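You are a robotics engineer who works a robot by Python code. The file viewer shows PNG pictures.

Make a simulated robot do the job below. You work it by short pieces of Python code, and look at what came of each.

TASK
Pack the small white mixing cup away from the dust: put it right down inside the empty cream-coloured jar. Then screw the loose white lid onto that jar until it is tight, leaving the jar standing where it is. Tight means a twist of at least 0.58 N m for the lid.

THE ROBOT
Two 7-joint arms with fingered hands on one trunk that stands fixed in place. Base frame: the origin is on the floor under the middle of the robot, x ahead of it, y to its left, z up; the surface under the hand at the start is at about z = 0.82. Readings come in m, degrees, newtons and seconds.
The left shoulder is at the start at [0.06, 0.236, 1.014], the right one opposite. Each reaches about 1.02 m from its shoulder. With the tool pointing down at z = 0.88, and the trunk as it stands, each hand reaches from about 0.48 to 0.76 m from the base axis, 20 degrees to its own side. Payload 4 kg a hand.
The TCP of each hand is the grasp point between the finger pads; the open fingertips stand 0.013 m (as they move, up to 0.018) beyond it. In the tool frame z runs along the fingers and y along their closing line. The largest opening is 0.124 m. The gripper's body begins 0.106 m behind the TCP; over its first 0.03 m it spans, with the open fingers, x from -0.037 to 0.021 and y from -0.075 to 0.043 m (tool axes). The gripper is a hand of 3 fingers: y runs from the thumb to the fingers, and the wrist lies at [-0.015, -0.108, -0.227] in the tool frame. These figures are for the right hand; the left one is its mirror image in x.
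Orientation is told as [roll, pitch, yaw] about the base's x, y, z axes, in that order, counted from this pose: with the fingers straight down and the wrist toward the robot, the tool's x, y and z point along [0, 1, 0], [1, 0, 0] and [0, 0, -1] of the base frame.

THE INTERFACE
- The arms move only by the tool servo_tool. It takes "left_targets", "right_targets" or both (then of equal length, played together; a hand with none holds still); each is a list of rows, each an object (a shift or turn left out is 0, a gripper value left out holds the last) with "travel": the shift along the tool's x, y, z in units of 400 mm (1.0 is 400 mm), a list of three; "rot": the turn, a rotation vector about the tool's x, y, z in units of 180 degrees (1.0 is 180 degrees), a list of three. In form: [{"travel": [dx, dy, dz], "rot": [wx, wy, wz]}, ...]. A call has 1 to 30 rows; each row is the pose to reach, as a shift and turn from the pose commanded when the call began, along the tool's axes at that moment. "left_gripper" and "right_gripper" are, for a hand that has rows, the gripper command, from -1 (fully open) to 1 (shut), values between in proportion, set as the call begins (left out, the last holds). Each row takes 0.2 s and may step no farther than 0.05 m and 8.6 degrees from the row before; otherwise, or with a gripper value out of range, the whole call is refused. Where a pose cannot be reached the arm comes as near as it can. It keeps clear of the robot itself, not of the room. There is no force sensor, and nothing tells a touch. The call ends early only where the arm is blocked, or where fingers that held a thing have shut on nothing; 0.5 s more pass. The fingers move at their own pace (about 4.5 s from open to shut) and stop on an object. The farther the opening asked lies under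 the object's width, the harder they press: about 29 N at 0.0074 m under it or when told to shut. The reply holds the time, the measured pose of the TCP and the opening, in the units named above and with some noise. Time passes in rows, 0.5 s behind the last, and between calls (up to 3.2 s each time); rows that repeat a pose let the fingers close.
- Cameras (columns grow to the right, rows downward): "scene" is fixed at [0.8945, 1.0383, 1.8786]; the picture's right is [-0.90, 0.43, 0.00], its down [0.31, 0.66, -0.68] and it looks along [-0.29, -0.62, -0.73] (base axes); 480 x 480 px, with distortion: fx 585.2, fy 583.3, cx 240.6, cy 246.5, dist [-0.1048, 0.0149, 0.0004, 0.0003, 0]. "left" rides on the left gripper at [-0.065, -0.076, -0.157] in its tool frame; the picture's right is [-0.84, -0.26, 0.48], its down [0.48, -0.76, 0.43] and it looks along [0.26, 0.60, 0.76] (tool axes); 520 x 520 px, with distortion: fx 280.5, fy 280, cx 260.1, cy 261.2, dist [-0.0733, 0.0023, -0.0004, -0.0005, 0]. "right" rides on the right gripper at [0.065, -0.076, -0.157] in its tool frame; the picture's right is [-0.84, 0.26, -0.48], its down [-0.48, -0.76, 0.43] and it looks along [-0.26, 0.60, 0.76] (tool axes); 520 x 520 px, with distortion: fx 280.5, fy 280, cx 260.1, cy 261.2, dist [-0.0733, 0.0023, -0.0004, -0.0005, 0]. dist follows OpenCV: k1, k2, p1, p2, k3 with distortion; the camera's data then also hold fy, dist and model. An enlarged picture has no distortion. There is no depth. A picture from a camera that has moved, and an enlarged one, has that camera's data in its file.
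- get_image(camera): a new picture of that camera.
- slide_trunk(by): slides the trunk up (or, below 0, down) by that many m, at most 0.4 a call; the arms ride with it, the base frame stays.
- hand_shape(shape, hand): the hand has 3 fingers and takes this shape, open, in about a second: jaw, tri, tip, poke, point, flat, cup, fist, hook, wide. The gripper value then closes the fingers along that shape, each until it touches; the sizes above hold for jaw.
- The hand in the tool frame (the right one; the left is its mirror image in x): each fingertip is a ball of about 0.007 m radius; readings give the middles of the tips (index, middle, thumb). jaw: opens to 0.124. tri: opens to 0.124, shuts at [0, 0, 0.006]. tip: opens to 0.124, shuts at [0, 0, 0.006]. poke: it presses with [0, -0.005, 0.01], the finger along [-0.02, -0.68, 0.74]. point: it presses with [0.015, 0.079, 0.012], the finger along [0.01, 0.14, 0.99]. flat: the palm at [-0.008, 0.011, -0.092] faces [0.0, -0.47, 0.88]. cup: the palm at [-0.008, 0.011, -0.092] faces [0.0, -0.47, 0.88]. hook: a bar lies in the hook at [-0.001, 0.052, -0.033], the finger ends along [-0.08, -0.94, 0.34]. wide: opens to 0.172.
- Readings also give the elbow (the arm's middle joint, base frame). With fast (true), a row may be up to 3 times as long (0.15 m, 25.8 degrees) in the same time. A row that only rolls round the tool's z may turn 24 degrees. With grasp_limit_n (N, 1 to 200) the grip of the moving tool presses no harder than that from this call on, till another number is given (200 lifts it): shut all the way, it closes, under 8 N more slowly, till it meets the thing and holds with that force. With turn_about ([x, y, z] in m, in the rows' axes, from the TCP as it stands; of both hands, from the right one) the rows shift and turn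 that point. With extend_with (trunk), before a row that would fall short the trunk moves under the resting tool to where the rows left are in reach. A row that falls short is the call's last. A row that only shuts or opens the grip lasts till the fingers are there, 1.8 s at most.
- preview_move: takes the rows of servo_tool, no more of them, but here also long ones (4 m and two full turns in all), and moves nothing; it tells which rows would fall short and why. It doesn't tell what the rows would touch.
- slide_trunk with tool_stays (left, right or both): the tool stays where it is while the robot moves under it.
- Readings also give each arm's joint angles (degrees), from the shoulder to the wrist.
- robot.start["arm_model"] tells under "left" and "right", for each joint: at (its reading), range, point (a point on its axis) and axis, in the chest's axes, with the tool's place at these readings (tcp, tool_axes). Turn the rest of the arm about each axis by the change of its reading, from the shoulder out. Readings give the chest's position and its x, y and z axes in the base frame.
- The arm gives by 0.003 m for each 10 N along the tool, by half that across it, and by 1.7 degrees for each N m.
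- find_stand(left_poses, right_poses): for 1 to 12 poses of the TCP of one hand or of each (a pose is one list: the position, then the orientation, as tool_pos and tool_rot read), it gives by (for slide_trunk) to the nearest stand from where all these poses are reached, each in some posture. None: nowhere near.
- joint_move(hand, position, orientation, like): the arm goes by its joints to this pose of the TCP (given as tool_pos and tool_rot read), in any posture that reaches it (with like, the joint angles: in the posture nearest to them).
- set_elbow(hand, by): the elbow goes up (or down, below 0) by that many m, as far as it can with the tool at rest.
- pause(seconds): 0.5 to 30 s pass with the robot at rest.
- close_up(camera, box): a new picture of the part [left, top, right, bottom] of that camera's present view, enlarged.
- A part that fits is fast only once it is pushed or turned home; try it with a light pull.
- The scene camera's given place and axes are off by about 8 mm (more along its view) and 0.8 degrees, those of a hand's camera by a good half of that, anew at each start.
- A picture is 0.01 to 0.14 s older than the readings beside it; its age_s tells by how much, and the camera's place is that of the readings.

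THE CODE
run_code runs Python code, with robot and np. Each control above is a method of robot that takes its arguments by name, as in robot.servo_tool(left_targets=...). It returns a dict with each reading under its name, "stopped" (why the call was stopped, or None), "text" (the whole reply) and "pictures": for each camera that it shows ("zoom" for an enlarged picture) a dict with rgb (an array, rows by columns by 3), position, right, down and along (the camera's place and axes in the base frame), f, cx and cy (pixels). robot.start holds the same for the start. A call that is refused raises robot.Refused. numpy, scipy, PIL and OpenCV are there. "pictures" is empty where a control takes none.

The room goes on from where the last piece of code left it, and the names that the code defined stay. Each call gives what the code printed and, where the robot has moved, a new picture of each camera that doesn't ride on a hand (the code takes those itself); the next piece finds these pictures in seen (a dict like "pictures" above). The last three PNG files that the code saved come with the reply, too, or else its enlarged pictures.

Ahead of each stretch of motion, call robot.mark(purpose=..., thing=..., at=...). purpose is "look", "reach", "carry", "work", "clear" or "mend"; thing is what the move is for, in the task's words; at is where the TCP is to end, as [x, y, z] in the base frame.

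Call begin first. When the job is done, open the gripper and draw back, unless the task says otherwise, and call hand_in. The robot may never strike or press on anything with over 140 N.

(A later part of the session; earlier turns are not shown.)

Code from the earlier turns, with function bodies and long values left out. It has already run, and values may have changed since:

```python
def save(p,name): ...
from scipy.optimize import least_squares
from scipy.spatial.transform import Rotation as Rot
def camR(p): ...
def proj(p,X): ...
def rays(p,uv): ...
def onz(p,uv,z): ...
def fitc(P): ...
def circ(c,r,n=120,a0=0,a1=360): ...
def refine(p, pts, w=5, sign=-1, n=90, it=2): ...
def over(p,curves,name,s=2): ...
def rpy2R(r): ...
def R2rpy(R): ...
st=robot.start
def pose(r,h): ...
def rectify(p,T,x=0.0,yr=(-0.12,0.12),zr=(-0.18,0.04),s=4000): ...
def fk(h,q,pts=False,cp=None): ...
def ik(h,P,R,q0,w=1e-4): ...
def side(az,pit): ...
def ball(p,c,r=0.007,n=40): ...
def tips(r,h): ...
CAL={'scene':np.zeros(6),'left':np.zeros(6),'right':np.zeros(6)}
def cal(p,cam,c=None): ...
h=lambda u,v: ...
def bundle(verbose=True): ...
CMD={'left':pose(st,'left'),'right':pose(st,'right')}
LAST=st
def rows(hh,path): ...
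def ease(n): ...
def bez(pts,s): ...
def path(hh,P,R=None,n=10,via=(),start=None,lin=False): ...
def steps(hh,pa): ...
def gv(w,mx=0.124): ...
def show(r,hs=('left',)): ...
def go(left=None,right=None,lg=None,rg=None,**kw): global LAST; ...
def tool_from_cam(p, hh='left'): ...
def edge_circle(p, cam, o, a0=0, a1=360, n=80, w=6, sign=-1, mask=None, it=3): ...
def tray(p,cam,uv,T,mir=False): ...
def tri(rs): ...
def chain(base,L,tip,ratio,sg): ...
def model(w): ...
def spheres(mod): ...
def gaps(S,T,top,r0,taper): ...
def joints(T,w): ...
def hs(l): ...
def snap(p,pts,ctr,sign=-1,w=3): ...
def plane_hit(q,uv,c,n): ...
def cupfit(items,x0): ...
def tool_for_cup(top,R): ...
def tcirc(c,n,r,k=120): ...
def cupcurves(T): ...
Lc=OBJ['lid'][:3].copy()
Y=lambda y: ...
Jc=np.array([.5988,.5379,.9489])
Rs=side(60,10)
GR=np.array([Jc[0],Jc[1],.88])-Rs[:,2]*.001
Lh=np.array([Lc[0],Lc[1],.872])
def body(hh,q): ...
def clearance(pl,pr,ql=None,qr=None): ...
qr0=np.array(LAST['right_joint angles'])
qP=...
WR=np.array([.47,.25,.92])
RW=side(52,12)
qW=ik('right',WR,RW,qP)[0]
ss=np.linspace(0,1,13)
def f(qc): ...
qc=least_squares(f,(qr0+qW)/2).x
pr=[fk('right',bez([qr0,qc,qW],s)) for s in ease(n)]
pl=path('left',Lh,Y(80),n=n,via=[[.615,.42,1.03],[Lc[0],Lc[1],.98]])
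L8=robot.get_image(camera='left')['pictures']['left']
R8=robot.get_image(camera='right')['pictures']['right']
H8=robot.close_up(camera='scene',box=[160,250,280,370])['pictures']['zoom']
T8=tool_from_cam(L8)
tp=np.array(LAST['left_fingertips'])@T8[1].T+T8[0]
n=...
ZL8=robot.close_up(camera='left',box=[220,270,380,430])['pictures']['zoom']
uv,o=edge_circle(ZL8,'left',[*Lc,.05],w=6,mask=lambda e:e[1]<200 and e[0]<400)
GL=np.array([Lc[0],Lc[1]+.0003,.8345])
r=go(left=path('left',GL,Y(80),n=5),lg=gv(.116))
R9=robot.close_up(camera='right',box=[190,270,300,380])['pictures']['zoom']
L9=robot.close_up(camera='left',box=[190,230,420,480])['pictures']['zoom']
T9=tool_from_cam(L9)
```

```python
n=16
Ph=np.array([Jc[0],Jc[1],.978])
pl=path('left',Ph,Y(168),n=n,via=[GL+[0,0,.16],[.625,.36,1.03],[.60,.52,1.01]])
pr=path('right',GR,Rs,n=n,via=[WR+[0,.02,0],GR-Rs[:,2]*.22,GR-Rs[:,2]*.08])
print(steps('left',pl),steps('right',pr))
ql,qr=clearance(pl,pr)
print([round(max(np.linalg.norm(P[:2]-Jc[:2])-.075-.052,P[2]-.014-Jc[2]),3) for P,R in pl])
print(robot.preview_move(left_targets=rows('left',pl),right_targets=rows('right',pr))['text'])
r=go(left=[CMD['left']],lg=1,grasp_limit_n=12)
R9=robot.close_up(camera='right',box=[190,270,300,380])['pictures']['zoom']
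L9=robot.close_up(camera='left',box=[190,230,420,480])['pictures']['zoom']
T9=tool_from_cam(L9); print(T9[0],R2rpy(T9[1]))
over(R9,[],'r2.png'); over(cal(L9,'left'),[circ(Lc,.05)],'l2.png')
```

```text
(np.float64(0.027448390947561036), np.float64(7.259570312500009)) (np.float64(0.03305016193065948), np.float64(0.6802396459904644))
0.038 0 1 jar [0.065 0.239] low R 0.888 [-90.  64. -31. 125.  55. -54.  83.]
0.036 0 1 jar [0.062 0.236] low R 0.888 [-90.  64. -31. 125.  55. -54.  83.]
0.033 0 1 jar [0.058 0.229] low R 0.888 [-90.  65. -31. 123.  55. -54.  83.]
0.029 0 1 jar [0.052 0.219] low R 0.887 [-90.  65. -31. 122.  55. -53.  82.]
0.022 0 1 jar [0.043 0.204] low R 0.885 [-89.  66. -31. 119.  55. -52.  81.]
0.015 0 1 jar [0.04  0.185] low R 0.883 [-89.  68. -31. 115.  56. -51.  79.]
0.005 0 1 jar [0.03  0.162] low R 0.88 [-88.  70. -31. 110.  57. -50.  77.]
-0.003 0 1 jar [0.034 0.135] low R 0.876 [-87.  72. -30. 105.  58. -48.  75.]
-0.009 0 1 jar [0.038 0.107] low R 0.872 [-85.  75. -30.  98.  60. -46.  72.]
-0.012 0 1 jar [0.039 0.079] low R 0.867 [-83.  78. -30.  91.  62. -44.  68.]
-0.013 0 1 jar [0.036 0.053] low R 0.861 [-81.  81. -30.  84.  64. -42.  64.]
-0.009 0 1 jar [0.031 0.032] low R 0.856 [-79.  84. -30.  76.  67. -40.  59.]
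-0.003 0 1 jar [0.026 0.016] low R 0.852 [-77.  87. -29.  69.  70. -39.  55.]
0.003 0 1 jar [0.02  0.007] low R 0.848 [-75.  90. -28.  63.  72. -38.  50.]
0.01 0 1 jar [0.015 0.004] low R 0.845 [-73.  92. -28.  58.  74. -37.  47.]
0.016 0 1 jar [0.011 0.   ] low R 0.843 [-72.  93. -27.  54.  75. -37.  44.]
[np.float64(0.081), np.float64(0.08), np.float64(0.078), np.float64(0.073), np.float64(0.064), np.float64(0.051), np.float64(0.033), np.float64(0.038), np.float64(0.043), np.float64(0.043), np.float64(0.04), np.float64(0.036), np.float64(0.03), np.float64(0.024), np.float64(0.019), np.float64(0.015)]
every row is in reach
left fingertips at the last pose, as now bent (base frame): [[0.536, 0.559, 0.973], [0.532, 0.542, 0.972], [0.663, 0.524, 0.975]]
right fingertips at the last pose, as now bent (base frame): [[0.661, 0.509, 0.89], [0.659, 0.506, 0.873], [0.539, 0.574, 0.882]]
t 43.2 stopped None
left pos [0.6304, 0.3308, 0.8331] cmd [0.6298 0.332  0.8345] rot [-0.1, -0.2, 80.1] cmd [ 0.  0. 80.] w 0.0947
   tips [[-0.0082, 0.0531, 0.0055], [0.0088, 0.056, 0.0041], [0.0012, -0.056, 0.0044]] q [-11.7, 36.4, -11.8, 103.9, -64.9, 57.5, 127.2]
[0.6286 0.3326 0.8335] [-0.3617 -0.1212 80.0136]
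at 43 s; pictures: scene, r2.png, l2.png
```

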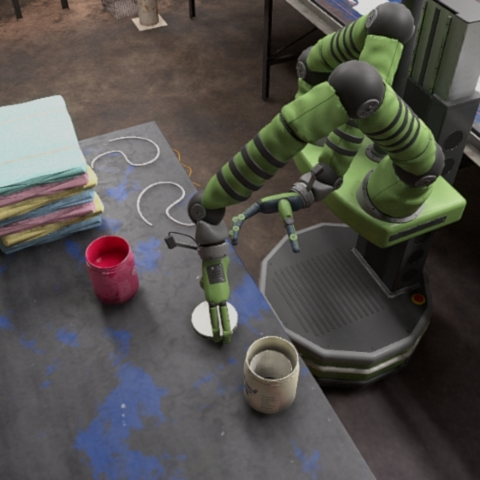

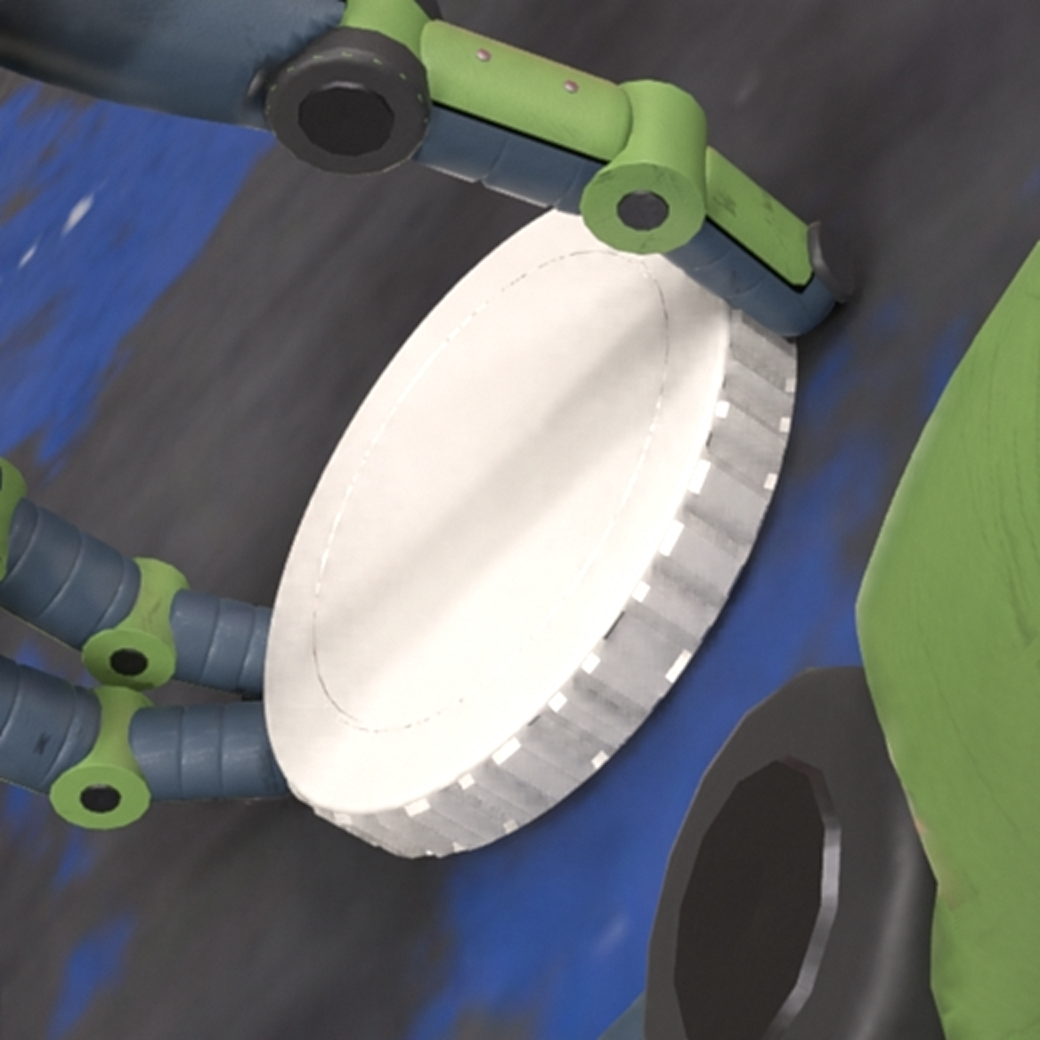

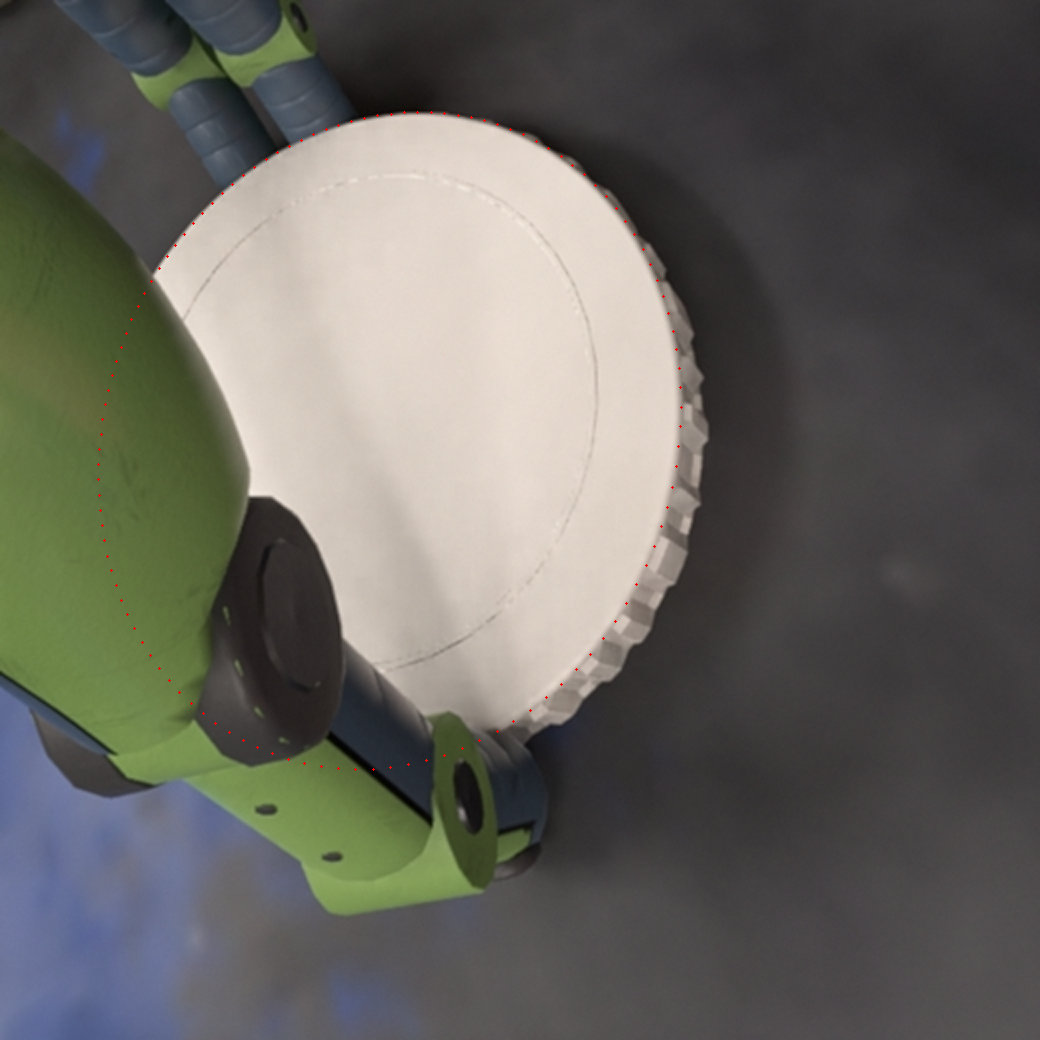

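```python
print(LAST['left_elbow'],LAST['right_elbow'])
print(np.round(ql),fk('left',ql,True)[2][[3,5]],np.round(qr),fk('right',qr,True)[2][[3,5]])
print('alt',fk('right',qW,True)[2][[3,5]])
ql2,qr2=clearance(pl,pr,qr=qW)
A=robot.close_up(camera='scene',box=[170,0,470,300])['pictures']['zoom']
q=cal(A,'scene'); Bl=body('left',np.array(LAST['left_joint angles'])); Br=body('right',np.array(LAST['right_joint angles']))
over(q,[np.vstack([ball(q,b[:3],b[3]) for b in X[0:20:3]]) for X in (Bl,Br)],'a.png')
```

```text
[0.323, 0.2961, 1.3094] [0.0777, 0.0622, 1.2782]
[  6.  43. -22.  55. -24. 109. 147.] [[0.3542 0.3688 1.2486]
 [0.7009 0.5007 1.2047]] [-72.  93. -27.  54.  75. -37.  44.] [[0.1985 0.1327 1.0865]
 [0.3922 0.3952 0.9047]]
alt [[ 0.3043 -0.0497  1.2695]
 [ 0.2467  0.139   0.9524]]
0.075 2 5 jar [0.065 0.239] low R 0.888 [-45.  58.  16. 125.  45. -87.  55.]
0.092 6 5 jar [0.062 0.236] low R 0.888 [-45.  59.  16. 125.  45. -87.  55.]
0.087 6 5 jar [0.058 0.229] low R 0.888 [-46.  59.  16. 123.  44. -86.  54.]
0.086 6 5 jar [0.052 0.219] low R 0.887 [-46.  60.  16. 122.  44. -86.  53.]
0.091 6 5 jar [0.043 0.204] low R 0.885 [-46.  61.  16. 119.  43. -84.  52.]
0.092 0 1 jar [0.04  0.185] low R 0.883 [-47.  63.  16. 115.  43. -83.  51.]
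0.091 0 1 jar [0.03  0.162] low R 0.88 [-47.  65.  16. 110.  43. -81.  49.]
0.089 0 1 jar [0.034 0.135] low R 0.876 [-48.  67.  15. 105.  42. -78.  47.]
0.089 0 1 jar [0.038 0.107] low R 0.872 [-48.  70.  15.  98.  42. -75.  45.]
0.088 0 1 jar [0.039 0.079] low R 0.867 [-49.  74.  15.  91.  42. -72.  42.]
0.088 0 1 jar [0.036 0.053] low R 0.861 [-50.  77.  15.  84.  42. -69.  40.]
0.087 0 1 jar [0.031 0.032] low R 0.856 [-50.  80.  15.  76.  42. -66.  37.]
0.08 5 6 jar [0.026 0.016] low R 0.852 [-51.  84.  15.  69.  42. -63.  34.]
0.074 5 6 jar [0.02  0.007] low R 0.848 [-51.  87.  15.  63.  43. -60.  32.]
0.07 5 6 jar [0.015 0.004] low R 0.845 [-51.  89.  15.  58.  43. -58.  30.]
0.067 5 6 jar [0.011 0.   ] low R 0.843 [-52.  91.  15.  54.  44. -56.  29.]
at 43 s; pictures: a.png
```

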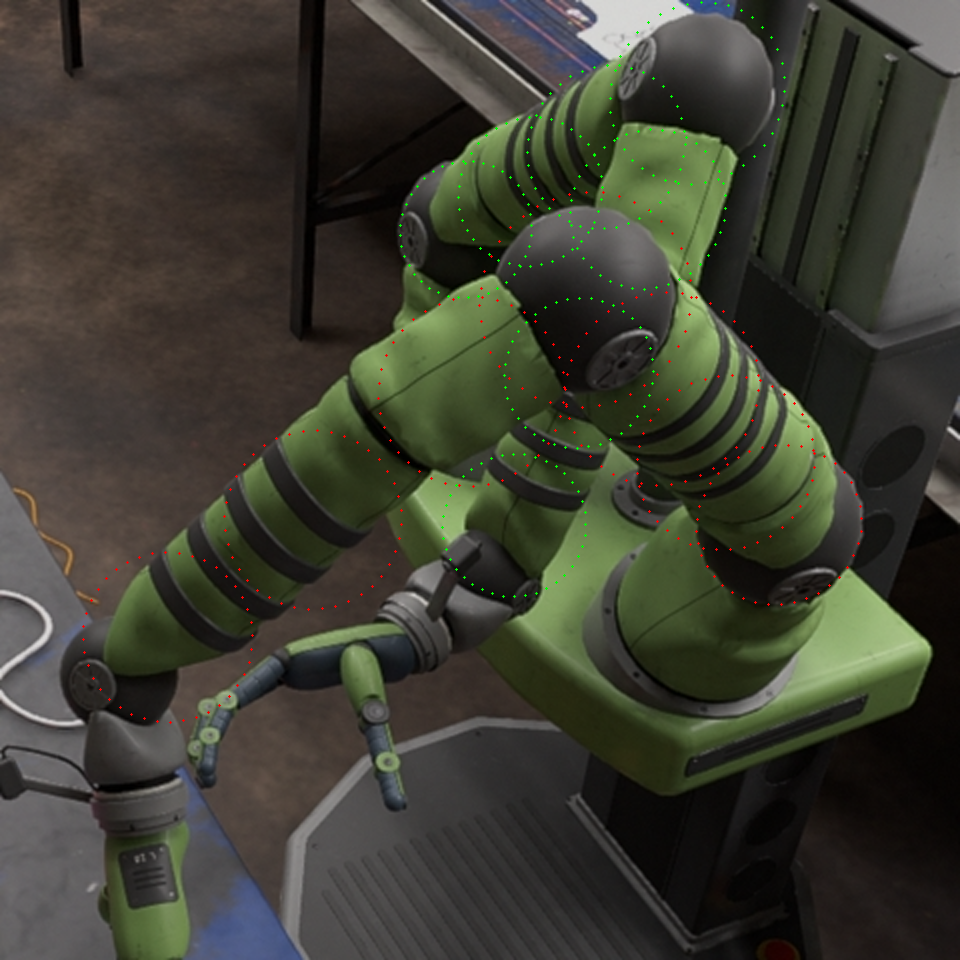

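```python
PRE=GR-Rs[:,2]*.09
qPre=ik('right',PRE,Rs,np.array([-47,77,17,85,37,-68,41.]))[0]; qn=np.array(LAST['right_joint angles'])
Al=body('left',ql)
for s in np.linspace(0,1,11):
    q=qn+(qPre-qn)*s; P,R=fk('right',q); Bq=body('right',q)
    D=np.linalg.norm(Al[:,None,:3]-Bq[None,:,:3],axis=2)-Al[:,None,3]-Bq[None,:,3]
    print(P,np.round(R2rpy(R)),round(D.min(),3),round(np.min(np.maximum(np.linalg.norm(Bq[:,:2]-Jc[:2],axis=1)-.053,Bq[:,2]-.95)-Bq[:,3]),3),round((Bq[:,2]-Bq[:,3]).min(),3))
pv=robot.preview_move(left_targets=rows('left',pl)); print(pv['text']); assert 'every row' in pv['text']
robot.mark(purpose='carry',thing='loose white lid',at=[Jc[0],Jc[1],.952])
r=go(left=pl)
print(r['text'])
R10=robot.close_up(camera='right',box=[0,310,140,450])['pictures']['zoom']
L10=robot.close_up(camera='left',box=[190,230,420,480])['pictures']['zoom']
T10=tool_from_cam(L10); print(T10[0],R2rpy(T10[1]))
lidT=T9[1].T@(Lc-T9[0]); lnT=T9[1].T@np.array([0,0,1.])
over(R10,[],'r2.png'); over(cal(L10,'left'),[circ(Jc,.0481),tcirc(T10[0]+T10[1]@lidT,T10[1]@lnT,.05),circ([*Jc[:2],.826],.052)],'l2.png')
```

```text
[0.4676 0.2508 0.9227] [ 78.   0. -38.] 0.05 0.242 0.891
[0.4662 0.2835 0.9013] [ 76.  -1. -35.] 0.041 0.222 0.874
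[0.4646 0.3145 0.883 ] [ 75.  -1. -32.] 0.036 0.201 0.859
[0.4634 0.3435 0.8687] [ 74.  -1. -29.] 0.033 0.171 0.847
[0.4638 0.3706 0.8589] [ 74.  -1. -27.] 0.031 0.143 0.838
[0.4669 0.3953 0.854 ] [ 74.  -1. -26.] 0.033 0.117 0.833
[0.4736 0.4171 0.854 ] [ 74.  -1. -25.] 0.038 0.093 0.831
[0.4851 0.4354 0.8588] [ 76.  -1. -25.] 0.047 0.072 0.834
[0.5019 0.4494 0.868 ] [ 77.  -0. -26.] 0.057 0.054 0.839
[0.5248 0.4581 0.8806] [ 78.  -0. -28.] 0.069 0.043 0.848
[0.554  0.4603 0.8958] [ 80.   0. -30.] 0.08 0.044 0.859
every row is in reach
left fingertips at the last pose, as now bent (base frame): [[0.548, 0.556, 0.973], [0.542, 0.54, 0.973], [0.653, 0.526, 0.974]]
t 47.0 stopped None
left pos [0.5981, 0.5373, 0.9783] cmd [0.5988 0.5379 0.978 ] rot [-0.1, -0.1, 167.8] cmd [  0.   0. 168.] w 0.0948
   tips [[-0.0082, 0.0531, 0.0055], [0.0089, 0.0555, 0.0043], [-0.0012, -0.0562, 0.0049]] q [4.5, 42.4, -23.5, 55.8, -23.4, 108.0, 146.2]
clock: 47.0
left_tool_pos: [0.5981, 0.5373, 0.9783]
left_tool_rot: [-0.1, -0.1, 167.8]
left_gripper_width: 0.0948
left_shape: jaw
left_fingertips: [[-0.0082, 0.0531, 0.0055], [0.0089, 0.0555, 0.0043], [-0.0012, -0.0562, 0.0049]]
left_joint angles: [4.5, 42.4, -23.5, 55.8, -23.4, 108.0, 146.2]
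left_elbow: [0.3518, 0.3649, 1.2535]
right_tool_pos: [0.4701, 0.2508, 0.9215]
right_tool_rot: [78.1, 0.0, -37.9]
right_gripper_width: 0.124
right_shape: jaw
right_fingertips: [[0.0082, 0.0692, 0.0048], [-0.0092, 0.0692, 0.0055], [-0.0006, -0.0686, 0.0016]]
right_joint angles: [-90.7, 63.5, -31.3, 125.9, 54.8, -54.8, 83.3]
right_elbow: [0.0777, 0.0622, 1.2782]
left joints allow a turn about the tool's z of: [140.0, -20.0]
trunk travel left (down, up): [-0.377, 0.213]
chest position: [0.0011, 0.0022, 1.0125]
chest axes: [[1.0, 0.0, -0.0017], [0.0, 1.0, -0.0017], [0.0017, 0.0017, 1.0]]
[0.5961 0.5388 0.9791] [ -0.2165  -0.1206 167.6717]
at 47 s; pictures: scene, r2.png, l2.png
```

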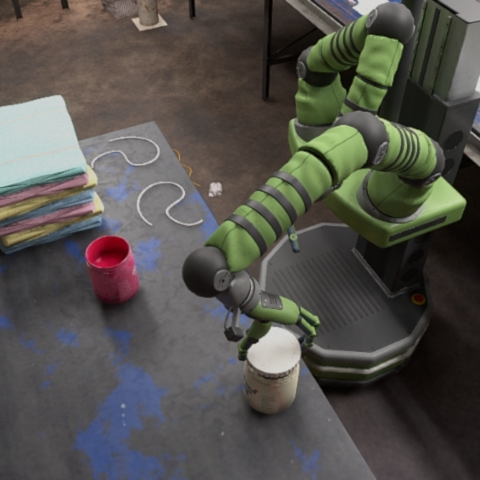

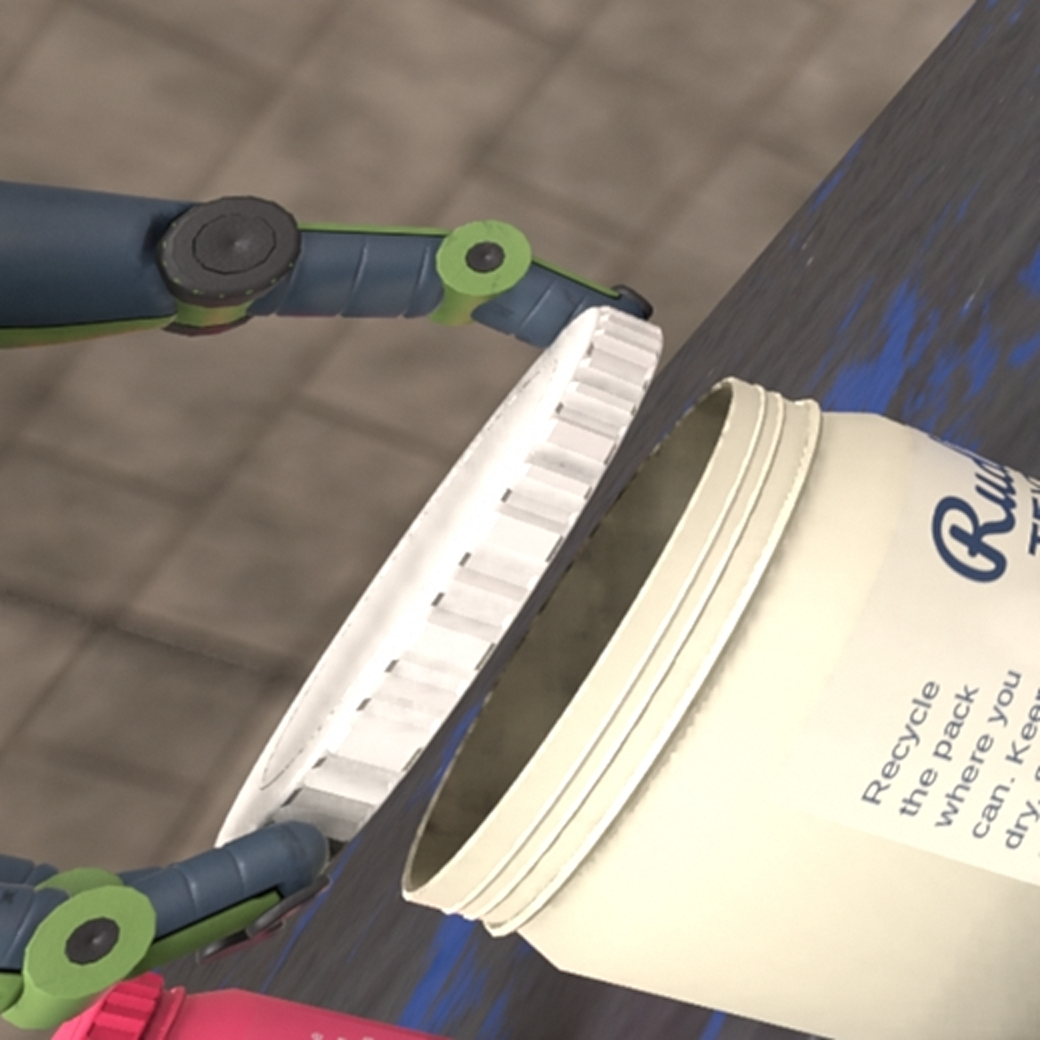

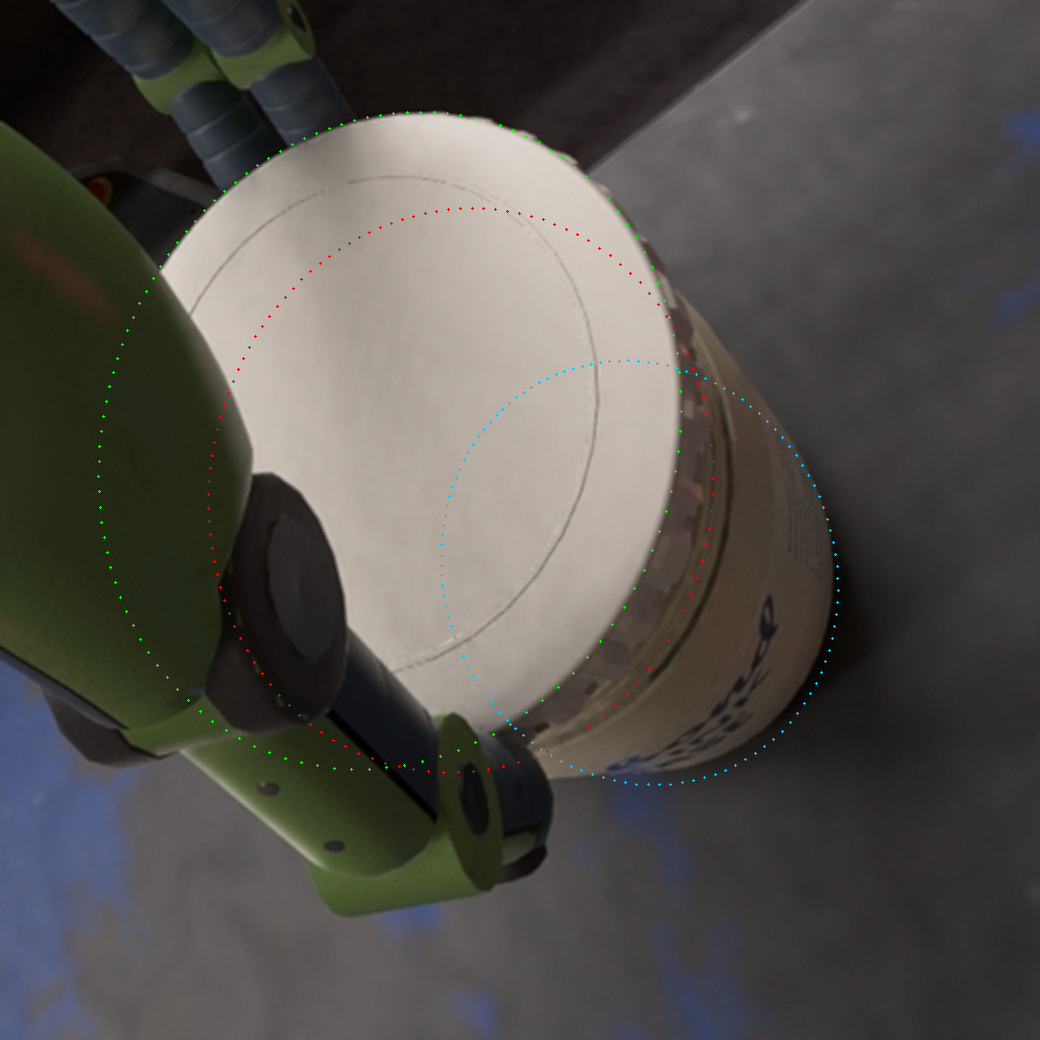

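```python
PRE=GR-Rs[:,2]*.10+[0,0,.012]
qPre=ik('right',PRE,Rs,np.array([-55,74,3,85,45,-62,45.]))[0]; print(qPre)
Al=body('left',np.array(LAST['left_joint angles'])); ok=True
for s in np.linspace(0,1,11):
    q=qn+(qPre-qn)*s; P,R=fk('right',q); Bq=body('right',q)
    D=np.linalg.norm(Al[:,None,:3]-Bq[None,:,:3],axis=2)-Al[:,None,3]-Bq[None,:,3]; low=(Bq[:,2]-Bq[:,3]).min()
    print(P,round(D.min(),3),round(low,3)); ok&=D.min()>.02 and low>.842
assert ok
robot.mark(purpose='reach',thing='cream-coloured jar',at=GR.tolist())
r=robot.joint_move(hand='right',position=PRE.tolist(),orientation=R2rpy(Rs).tolist(),like=qPre.tolist()); LAST=r; CMD['right']=(PRE,Rs); show(r,('left','right'))
assert not r['stopped'] and np.linalg.norm(np.array(r['right_tool_pos'])-PRE)<.005
pr=path('right',GR,Rs,n=7)
pv=robot.preview_move(right_targets=rows('right',pr)); print(pv['text']); assert 'every row' in pv['text']
r=go(right=pr); print(r['right_elbow'])
R11=robot.get_image(camera='right')['pictures']['right']; over(R11,[circ(Jc,.0481)],'r2.png')
H11=robot.close_up(camera='scene',box=[210,300,340,430])['pictures']['zoom']; q=cal(H11,'scene'); over(q,[circ(Jc,.0481),np.vstack([ball(q,t) for t in tips(r,'right')])],'h2.png')
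```

```text
[-56.3609  74.0239   4.628   85.3581  44.9016 -62.3592  46.4856]
[0.4676 0.2508 0.9227] 0.049 0.891
[0.4695 0.2794 0.9095] 0.041 0.88
[0.4715 0.3066 0.8984] 0.035 0.871
[0.4741 0.3324 0.8898] 0.032 0.864
[0.4777 0.3565 0.8839] 0.028 0.858
[0.4828 0.3789 0.8809] 0.027 0.855
[0.4901 0.3992 0.881 ] 0.03 0.854
[0.5    0.4171 0.8841] 0.035 0.855
[0.5129 0.4321 0.8901] 0.04 0.859
[0.5291 0.4439 0.8987] 0.048 0.865
[0.5491 0.4518 0.9095] 0.058 0.873
t 49.4 stopped None
left pos [0.5968, 0.5369, 0.9776] cmd [0.5988 0.5379 0.978 ] rot [-0.1, -0.1, 167.8] cmd [  0.   0. 168.] w 0.0952
   tips [[-0.0081, 0.0534, 0.0052], [0.0089, 0.0555, 0.0043], [0.0001, -0.0546, 0.0039]] q [4.4, 42.1, -23.5, 56.1, -23.4, 108.0, 146.3]
right pos [0.5488, 0.4522, 0.9087] cmd [0.5491 0.4518 0.9095] rot [79.8, -0.1, -30.0] cmd [ 80.   0. -30.] w 0.124
   tips [[0.0082, 0.0692, 0.0048], [-0.0092, 0.0692, 0.0055], [-0.0006, -0.0686, 0.0016]] q [-56.0, 73.7, 5.3, 85.8, 44.6, -62.9, 46.1]
every row is in reach
right fingertips at the last pose, as now bent (base frame): [[0.661, 0.508, 0.887], [0.66, 0.505, 0.87], [0.54, 0.573, 0.88]]
t 51.2 stopped None
right pos [0.5984, 0.5373, 0.8788] cmd [0.5983 0.537  0.8802] rot [79.8, -0.1, -30.0] cmd [ 80.   0. -30.] w 0.124
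   tips [[0.0082, 0.0692, 0.0048], [-0.0092, 0.0692, 0.0055], [-0.0006, -0.0686, 0.0016]] q [-56.1, 89.9, 6.2, 54.6, 50.0, -52.8, 32.8]
[0.2775, 0.0897, 1.0891]
at 51 s; pictures: scene, r2.png, h2.png
```

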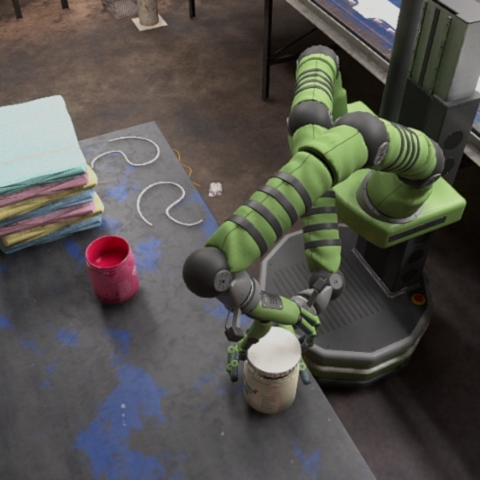

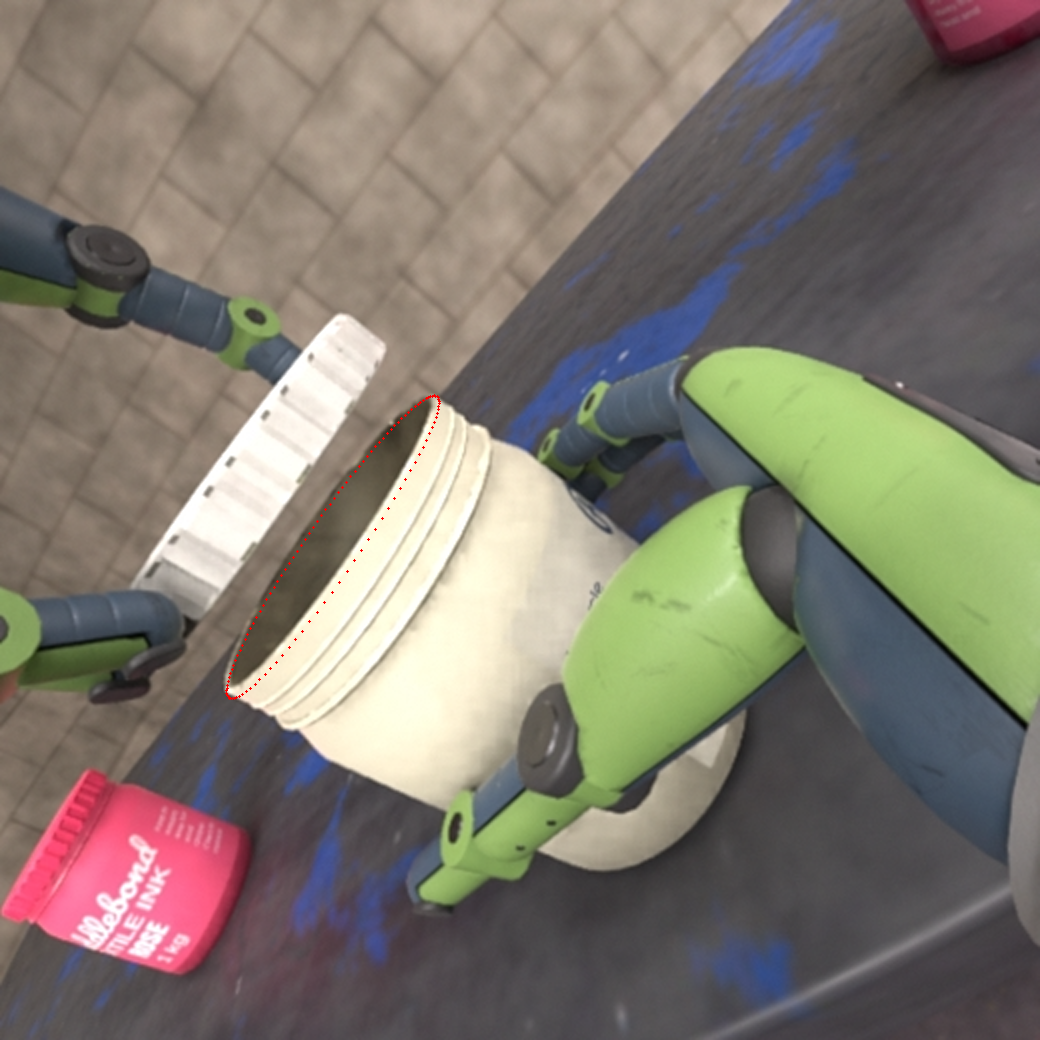

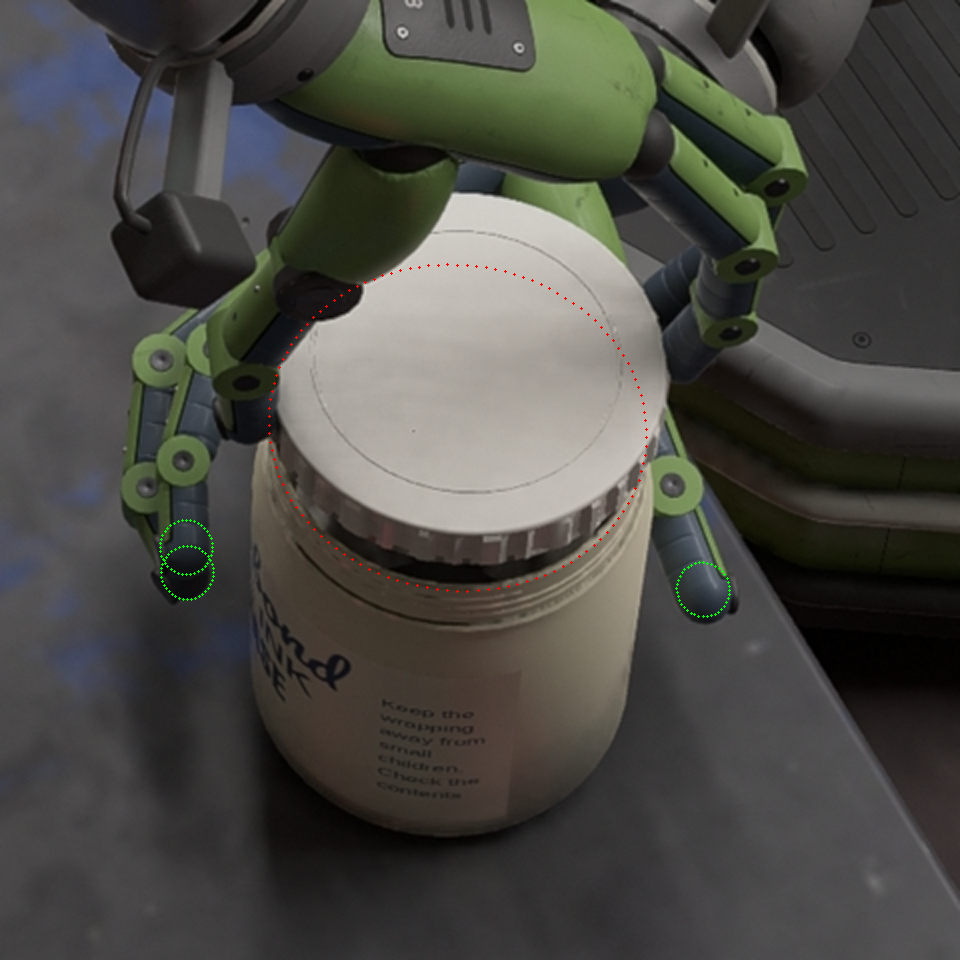

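```python
r=go(right=[CMD['right']],rg=1,grasp_limit_n=200)
R12=robot.close_up(camera='right',box=[40,140,280,380])['pictures']['zoom']; over(R12,[],'r2.png')
H12=robot.close_up(camera='scene',box=[225,322,320,417])['pictures']['zoom']; q=cal(H12,'scene'); over(q,[circ(Jc,.0481),np.vstack([ball(q,t) for t in tips(r,'right')])],'h2.png')
L12=robot.close_up(camera='left',box=[190,230,420,480])['pictures']['zoom']; T12=tool_from_cam(L12); print(T12[0],R2rpy(T12[1]))
over(cal(L12,'left'),[tcirc(T12[0]+T12[1]@lidT,T12[1]@lnT,.05)],'l2.png')
R12f=robot.get_image(camera='right')['pictures']['right']
```

```text
t 53.2 stopped None
right pos [0.5984, 0.5374, 0.879] cmd [0.5983 0.537  0.8802] rot [79.8, 0.0, -30.0] cmd [ 80.   0. -30.] w 0.0992
   tips [[0.0082, 0.0551, 0.005], [-0.0087, 0.0549, 0.0052], [0.0, -0.0533, 0.0048]] q [-56.1, 89.9, 6.2, 54.6, 50.0, -52.8, 32.8]
[0.5955 0.5388 0.9787] [ -0.1788  -0.1473 167.7447]
at 53 s; pictures: scene, r2.png, h2.png, l2.png
```

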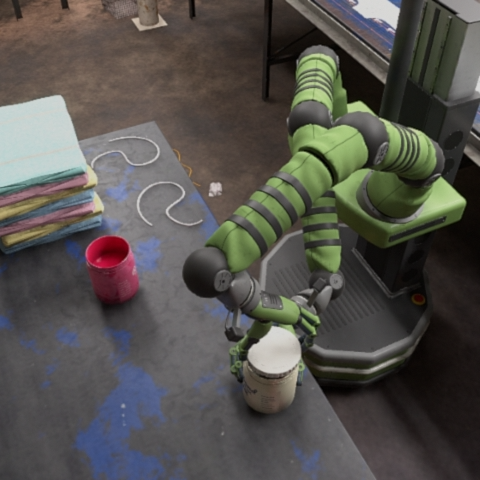

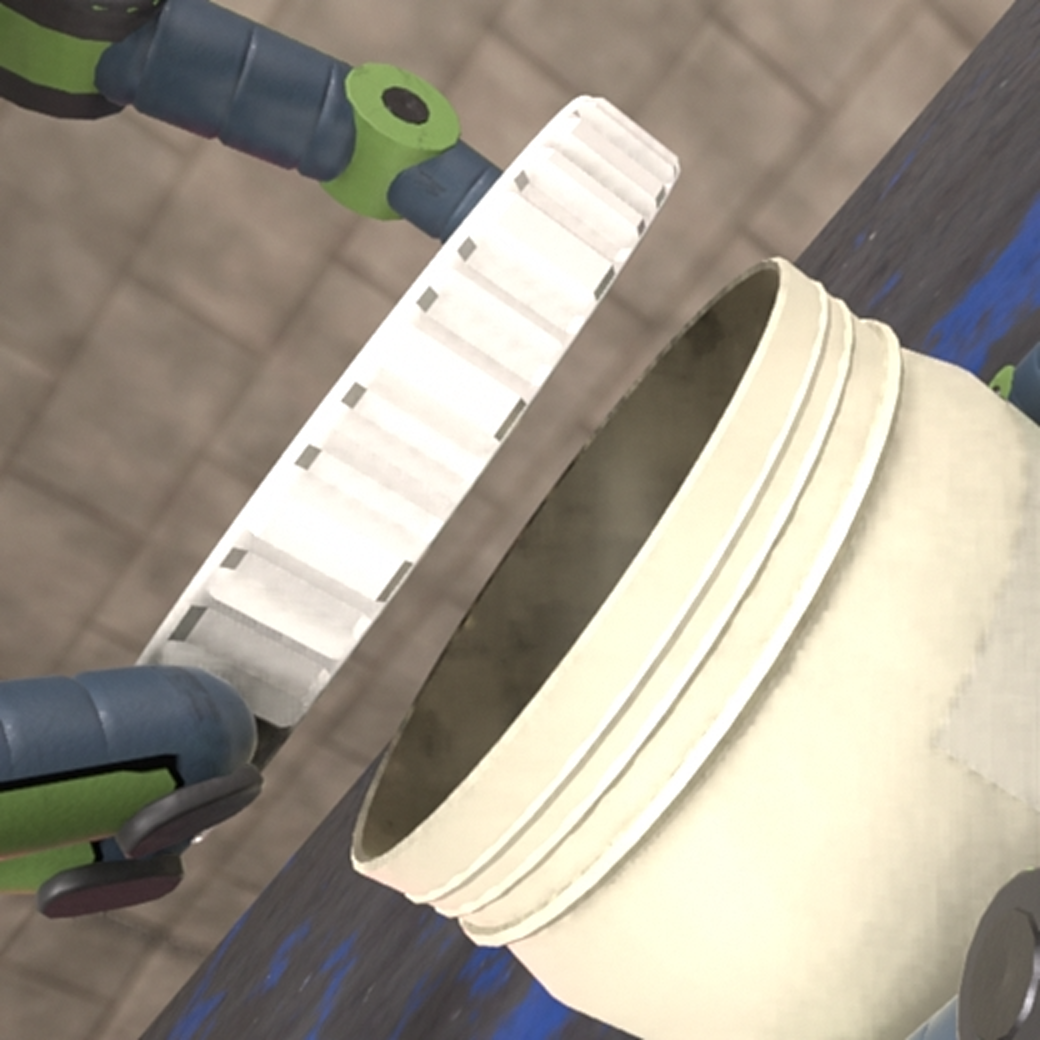

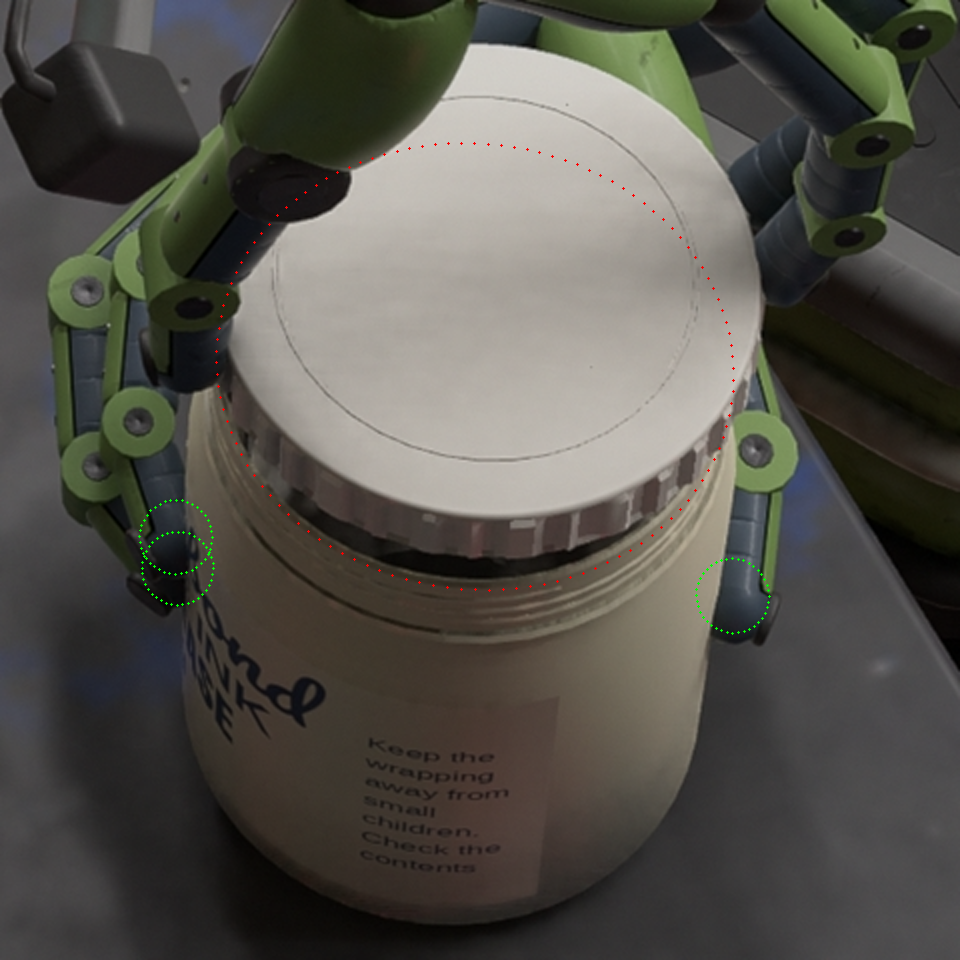

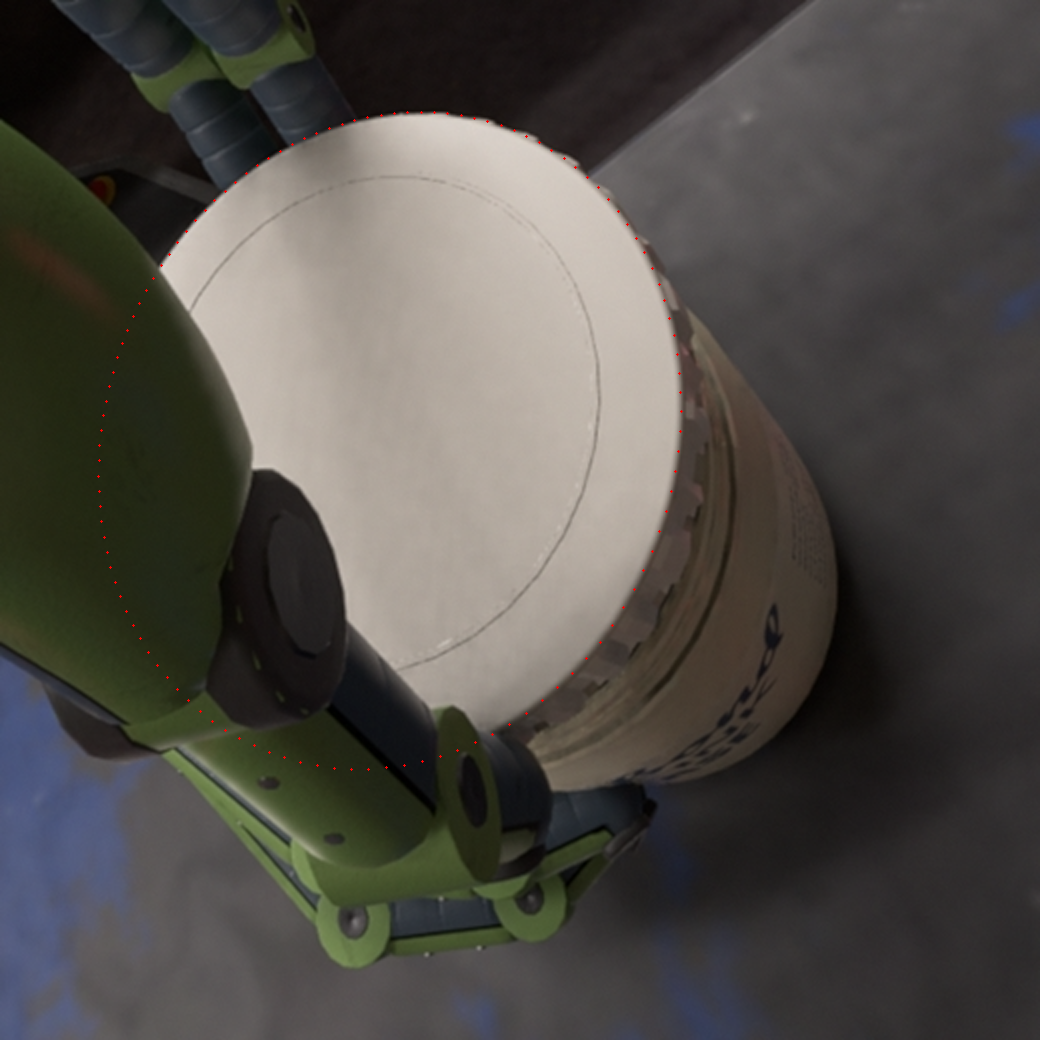

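```python
def pixres(q,uv,curve):
    E=proj(q,curve); A=E; Bq=np.roll(E,-1,0); d=Bq-A; out=[]
    for u in uv:
        t=np.clip(((u-A)*d).sum(1)/(d*d).sum(1),0,1); v=u-(A+t[:,None]*d); k=(v*v).sum(1).argmin(); out.append(np.linalg.norm(v[k])*np.sign(d[k,0]*v[k,1]-d[k,1]*v[k,0]))
    return np.array(out)
def nrm(a,b): n=np.array([a,b,1.]); return n/np.linalg.norm(n)
# right camera offset from the jar's rim before the grip and its own fingertips
r10=hs([(402,885),(415,838),(450,770),(500,685),(560,585),(620,492),(680,413),(724,378),(733,400),(712,472),(665,570),(600,678),(530,778),(465,858),(420,897)])
r11=hs([(226,680),(236,640),(270,585),(320,515),(370,447),(410,405),(432,398),(430,425),(405,480),(360,548),(310,615),(265,668),(235,690)])
T11=tool_from_cam(R11,'right'); t11=np.array(st['right_fingertips'])@T11[1].T+T11[0]
def f(c):
    return np.r_[pixres(cal(R10,'right',c),r10,circ(Jc,.0481,360))/2,pixres(cal(R11,'right',c),r11,circ(Jc,.0481,360))/1.5,(proj(cal(R11,'right',c),t11)-hs([(534,489),(571,507),(434,881)])).ravel()/1.5,c/np.array([.003,.003,.006,.005,.005,.005])]
s=least_squares(f,np.zeros(6),x_scale=.001); CAL['right']=s.x; print(s.x,np.round(s.fun,1))
qR=cal(R12,'right'); qS=cal(H12,'scene')
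r12=hs([(352,855),(362,812),(392,745),(440,662),(510,555),(590,443),(670,342),(735,278),(772,258),(784,285),(765,360),(715,465),(640,580),(560,685),(480,778),(410,843),(368,868)])
jS=hs([(250,472),(300,527),(370,568),(440,586),(500,589),(570,577),(640,543),(690,495)])
def f(x):
    c=tcirc(np.r_[x[:3]],nrm(*x[3:]),.0481,360); return np.r_[pixres(qR,r12,c),pixres(qS,jS,c)]
s=least_squares(f,[*Jc,0,0],x_scale=.001); xj=s.x; print('jar',xj,np.degrees(xj[3:]),np.round(s.fun,1))
lS=snap(H12,hs([(480,44),(550,52),(630,82),(700,137),(745,205),(760,290),(745,365),(700,440),(620,496),(500,518),(400,502),(315,457),(255,390),(230,330)]),h(495,280),w=2.5)
lRb=hs([(678,178),(640,250),(590,327),(520,428),(450,525),(390,603),(330,683),(295,724)])
lRt=hs([(575,100),(520,160),(460,228),(390,318),(320,410),(250,502),(190,590),(145,655)])
def f(x):
    n=nrm(*x[3:5]); return np.r_[pixres(qS,lS,tcirc(x[:3],n,.05,360)),pixres(qR,lRt,tcirc(x[:3],n,.05,360))*.5,pixres(qR,lRb,tcirc(x[:3]-n*x[5],n,.0503,360))*.5]
l0=T12[0]+T12[1]@lidT; print('by hand',l0,lidT,T12[1]@lnT)
s=least_squares(f,[*l0,0,0,.014],x_scale=.001); xl=s.x; print('lid',xl,np.degrees(xl[3:5]),np.round(s.fun,1))
n=nrm(*xl[3:5]); cur=[tcirc(xj[:3],nrm(*xj[3:]),.0481),tcirc(xl[:3],n,.05),tcirc(xl[:3]-n*xl[5],n,.0503)]
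over(qR,cur,'r2.png'); over(qS,cur,'h2.png');
```

```text
[-0.      0.0001 -0.0034  0.0074 -0.0102  0.0029] [ 0.7  0.9  0.1 -0.7 -0.2  0.7  1.3  0.6 -1.2  0.2  1.1  1.2  0.8  0.5  0.1  0.1  1.1 -0.2 -1.4 -0.5 -0.2 -1.   0.5  1.3  0.7  0.4  0.7  0.4  0.3  2.2 -0.8
  3.4  3.6  0.6 -0.   0.  -0.6  1.5 -2.   0.6]
jar [ 0.5994  0.5374  0.9483 -0.009  -0.0026] [-0.5163 -0.1481] [ 1.1  0.5 -0.  -1.2 -1.9 -1.3  0.6  1.5  1.4 -2.4  0.4  2.7  1.8  0.3 -0.8 -2.  -1.4 -0.8 -0.3  0.  -0.2  0.1  0.7  0.9  0.9]
by hand [0.5964 0.54   0.9809] [-0.0013 -0.0006 -0.0023] [0.0011 0.003  1.    ]
lid [ 0.5981  0.5388  0.9792 -0.0009  0.0118  0.014 ] [-0.0526  0.6741] [ 0.3 -0.2 -0.4 -0.2 -0.9 -0.7 -1.3 -0.8  0.4  0.6  0.5  0.5  0.  -4.3 -0.2  0.2 -0.5 -0.2 -0.1 -0.4  0.3  0.4 -0.2  0.6  0.7  0.6  0.3 -0.3 -0.4 -1.1]
at 53 s; pictures: r2.png, h2.png
```

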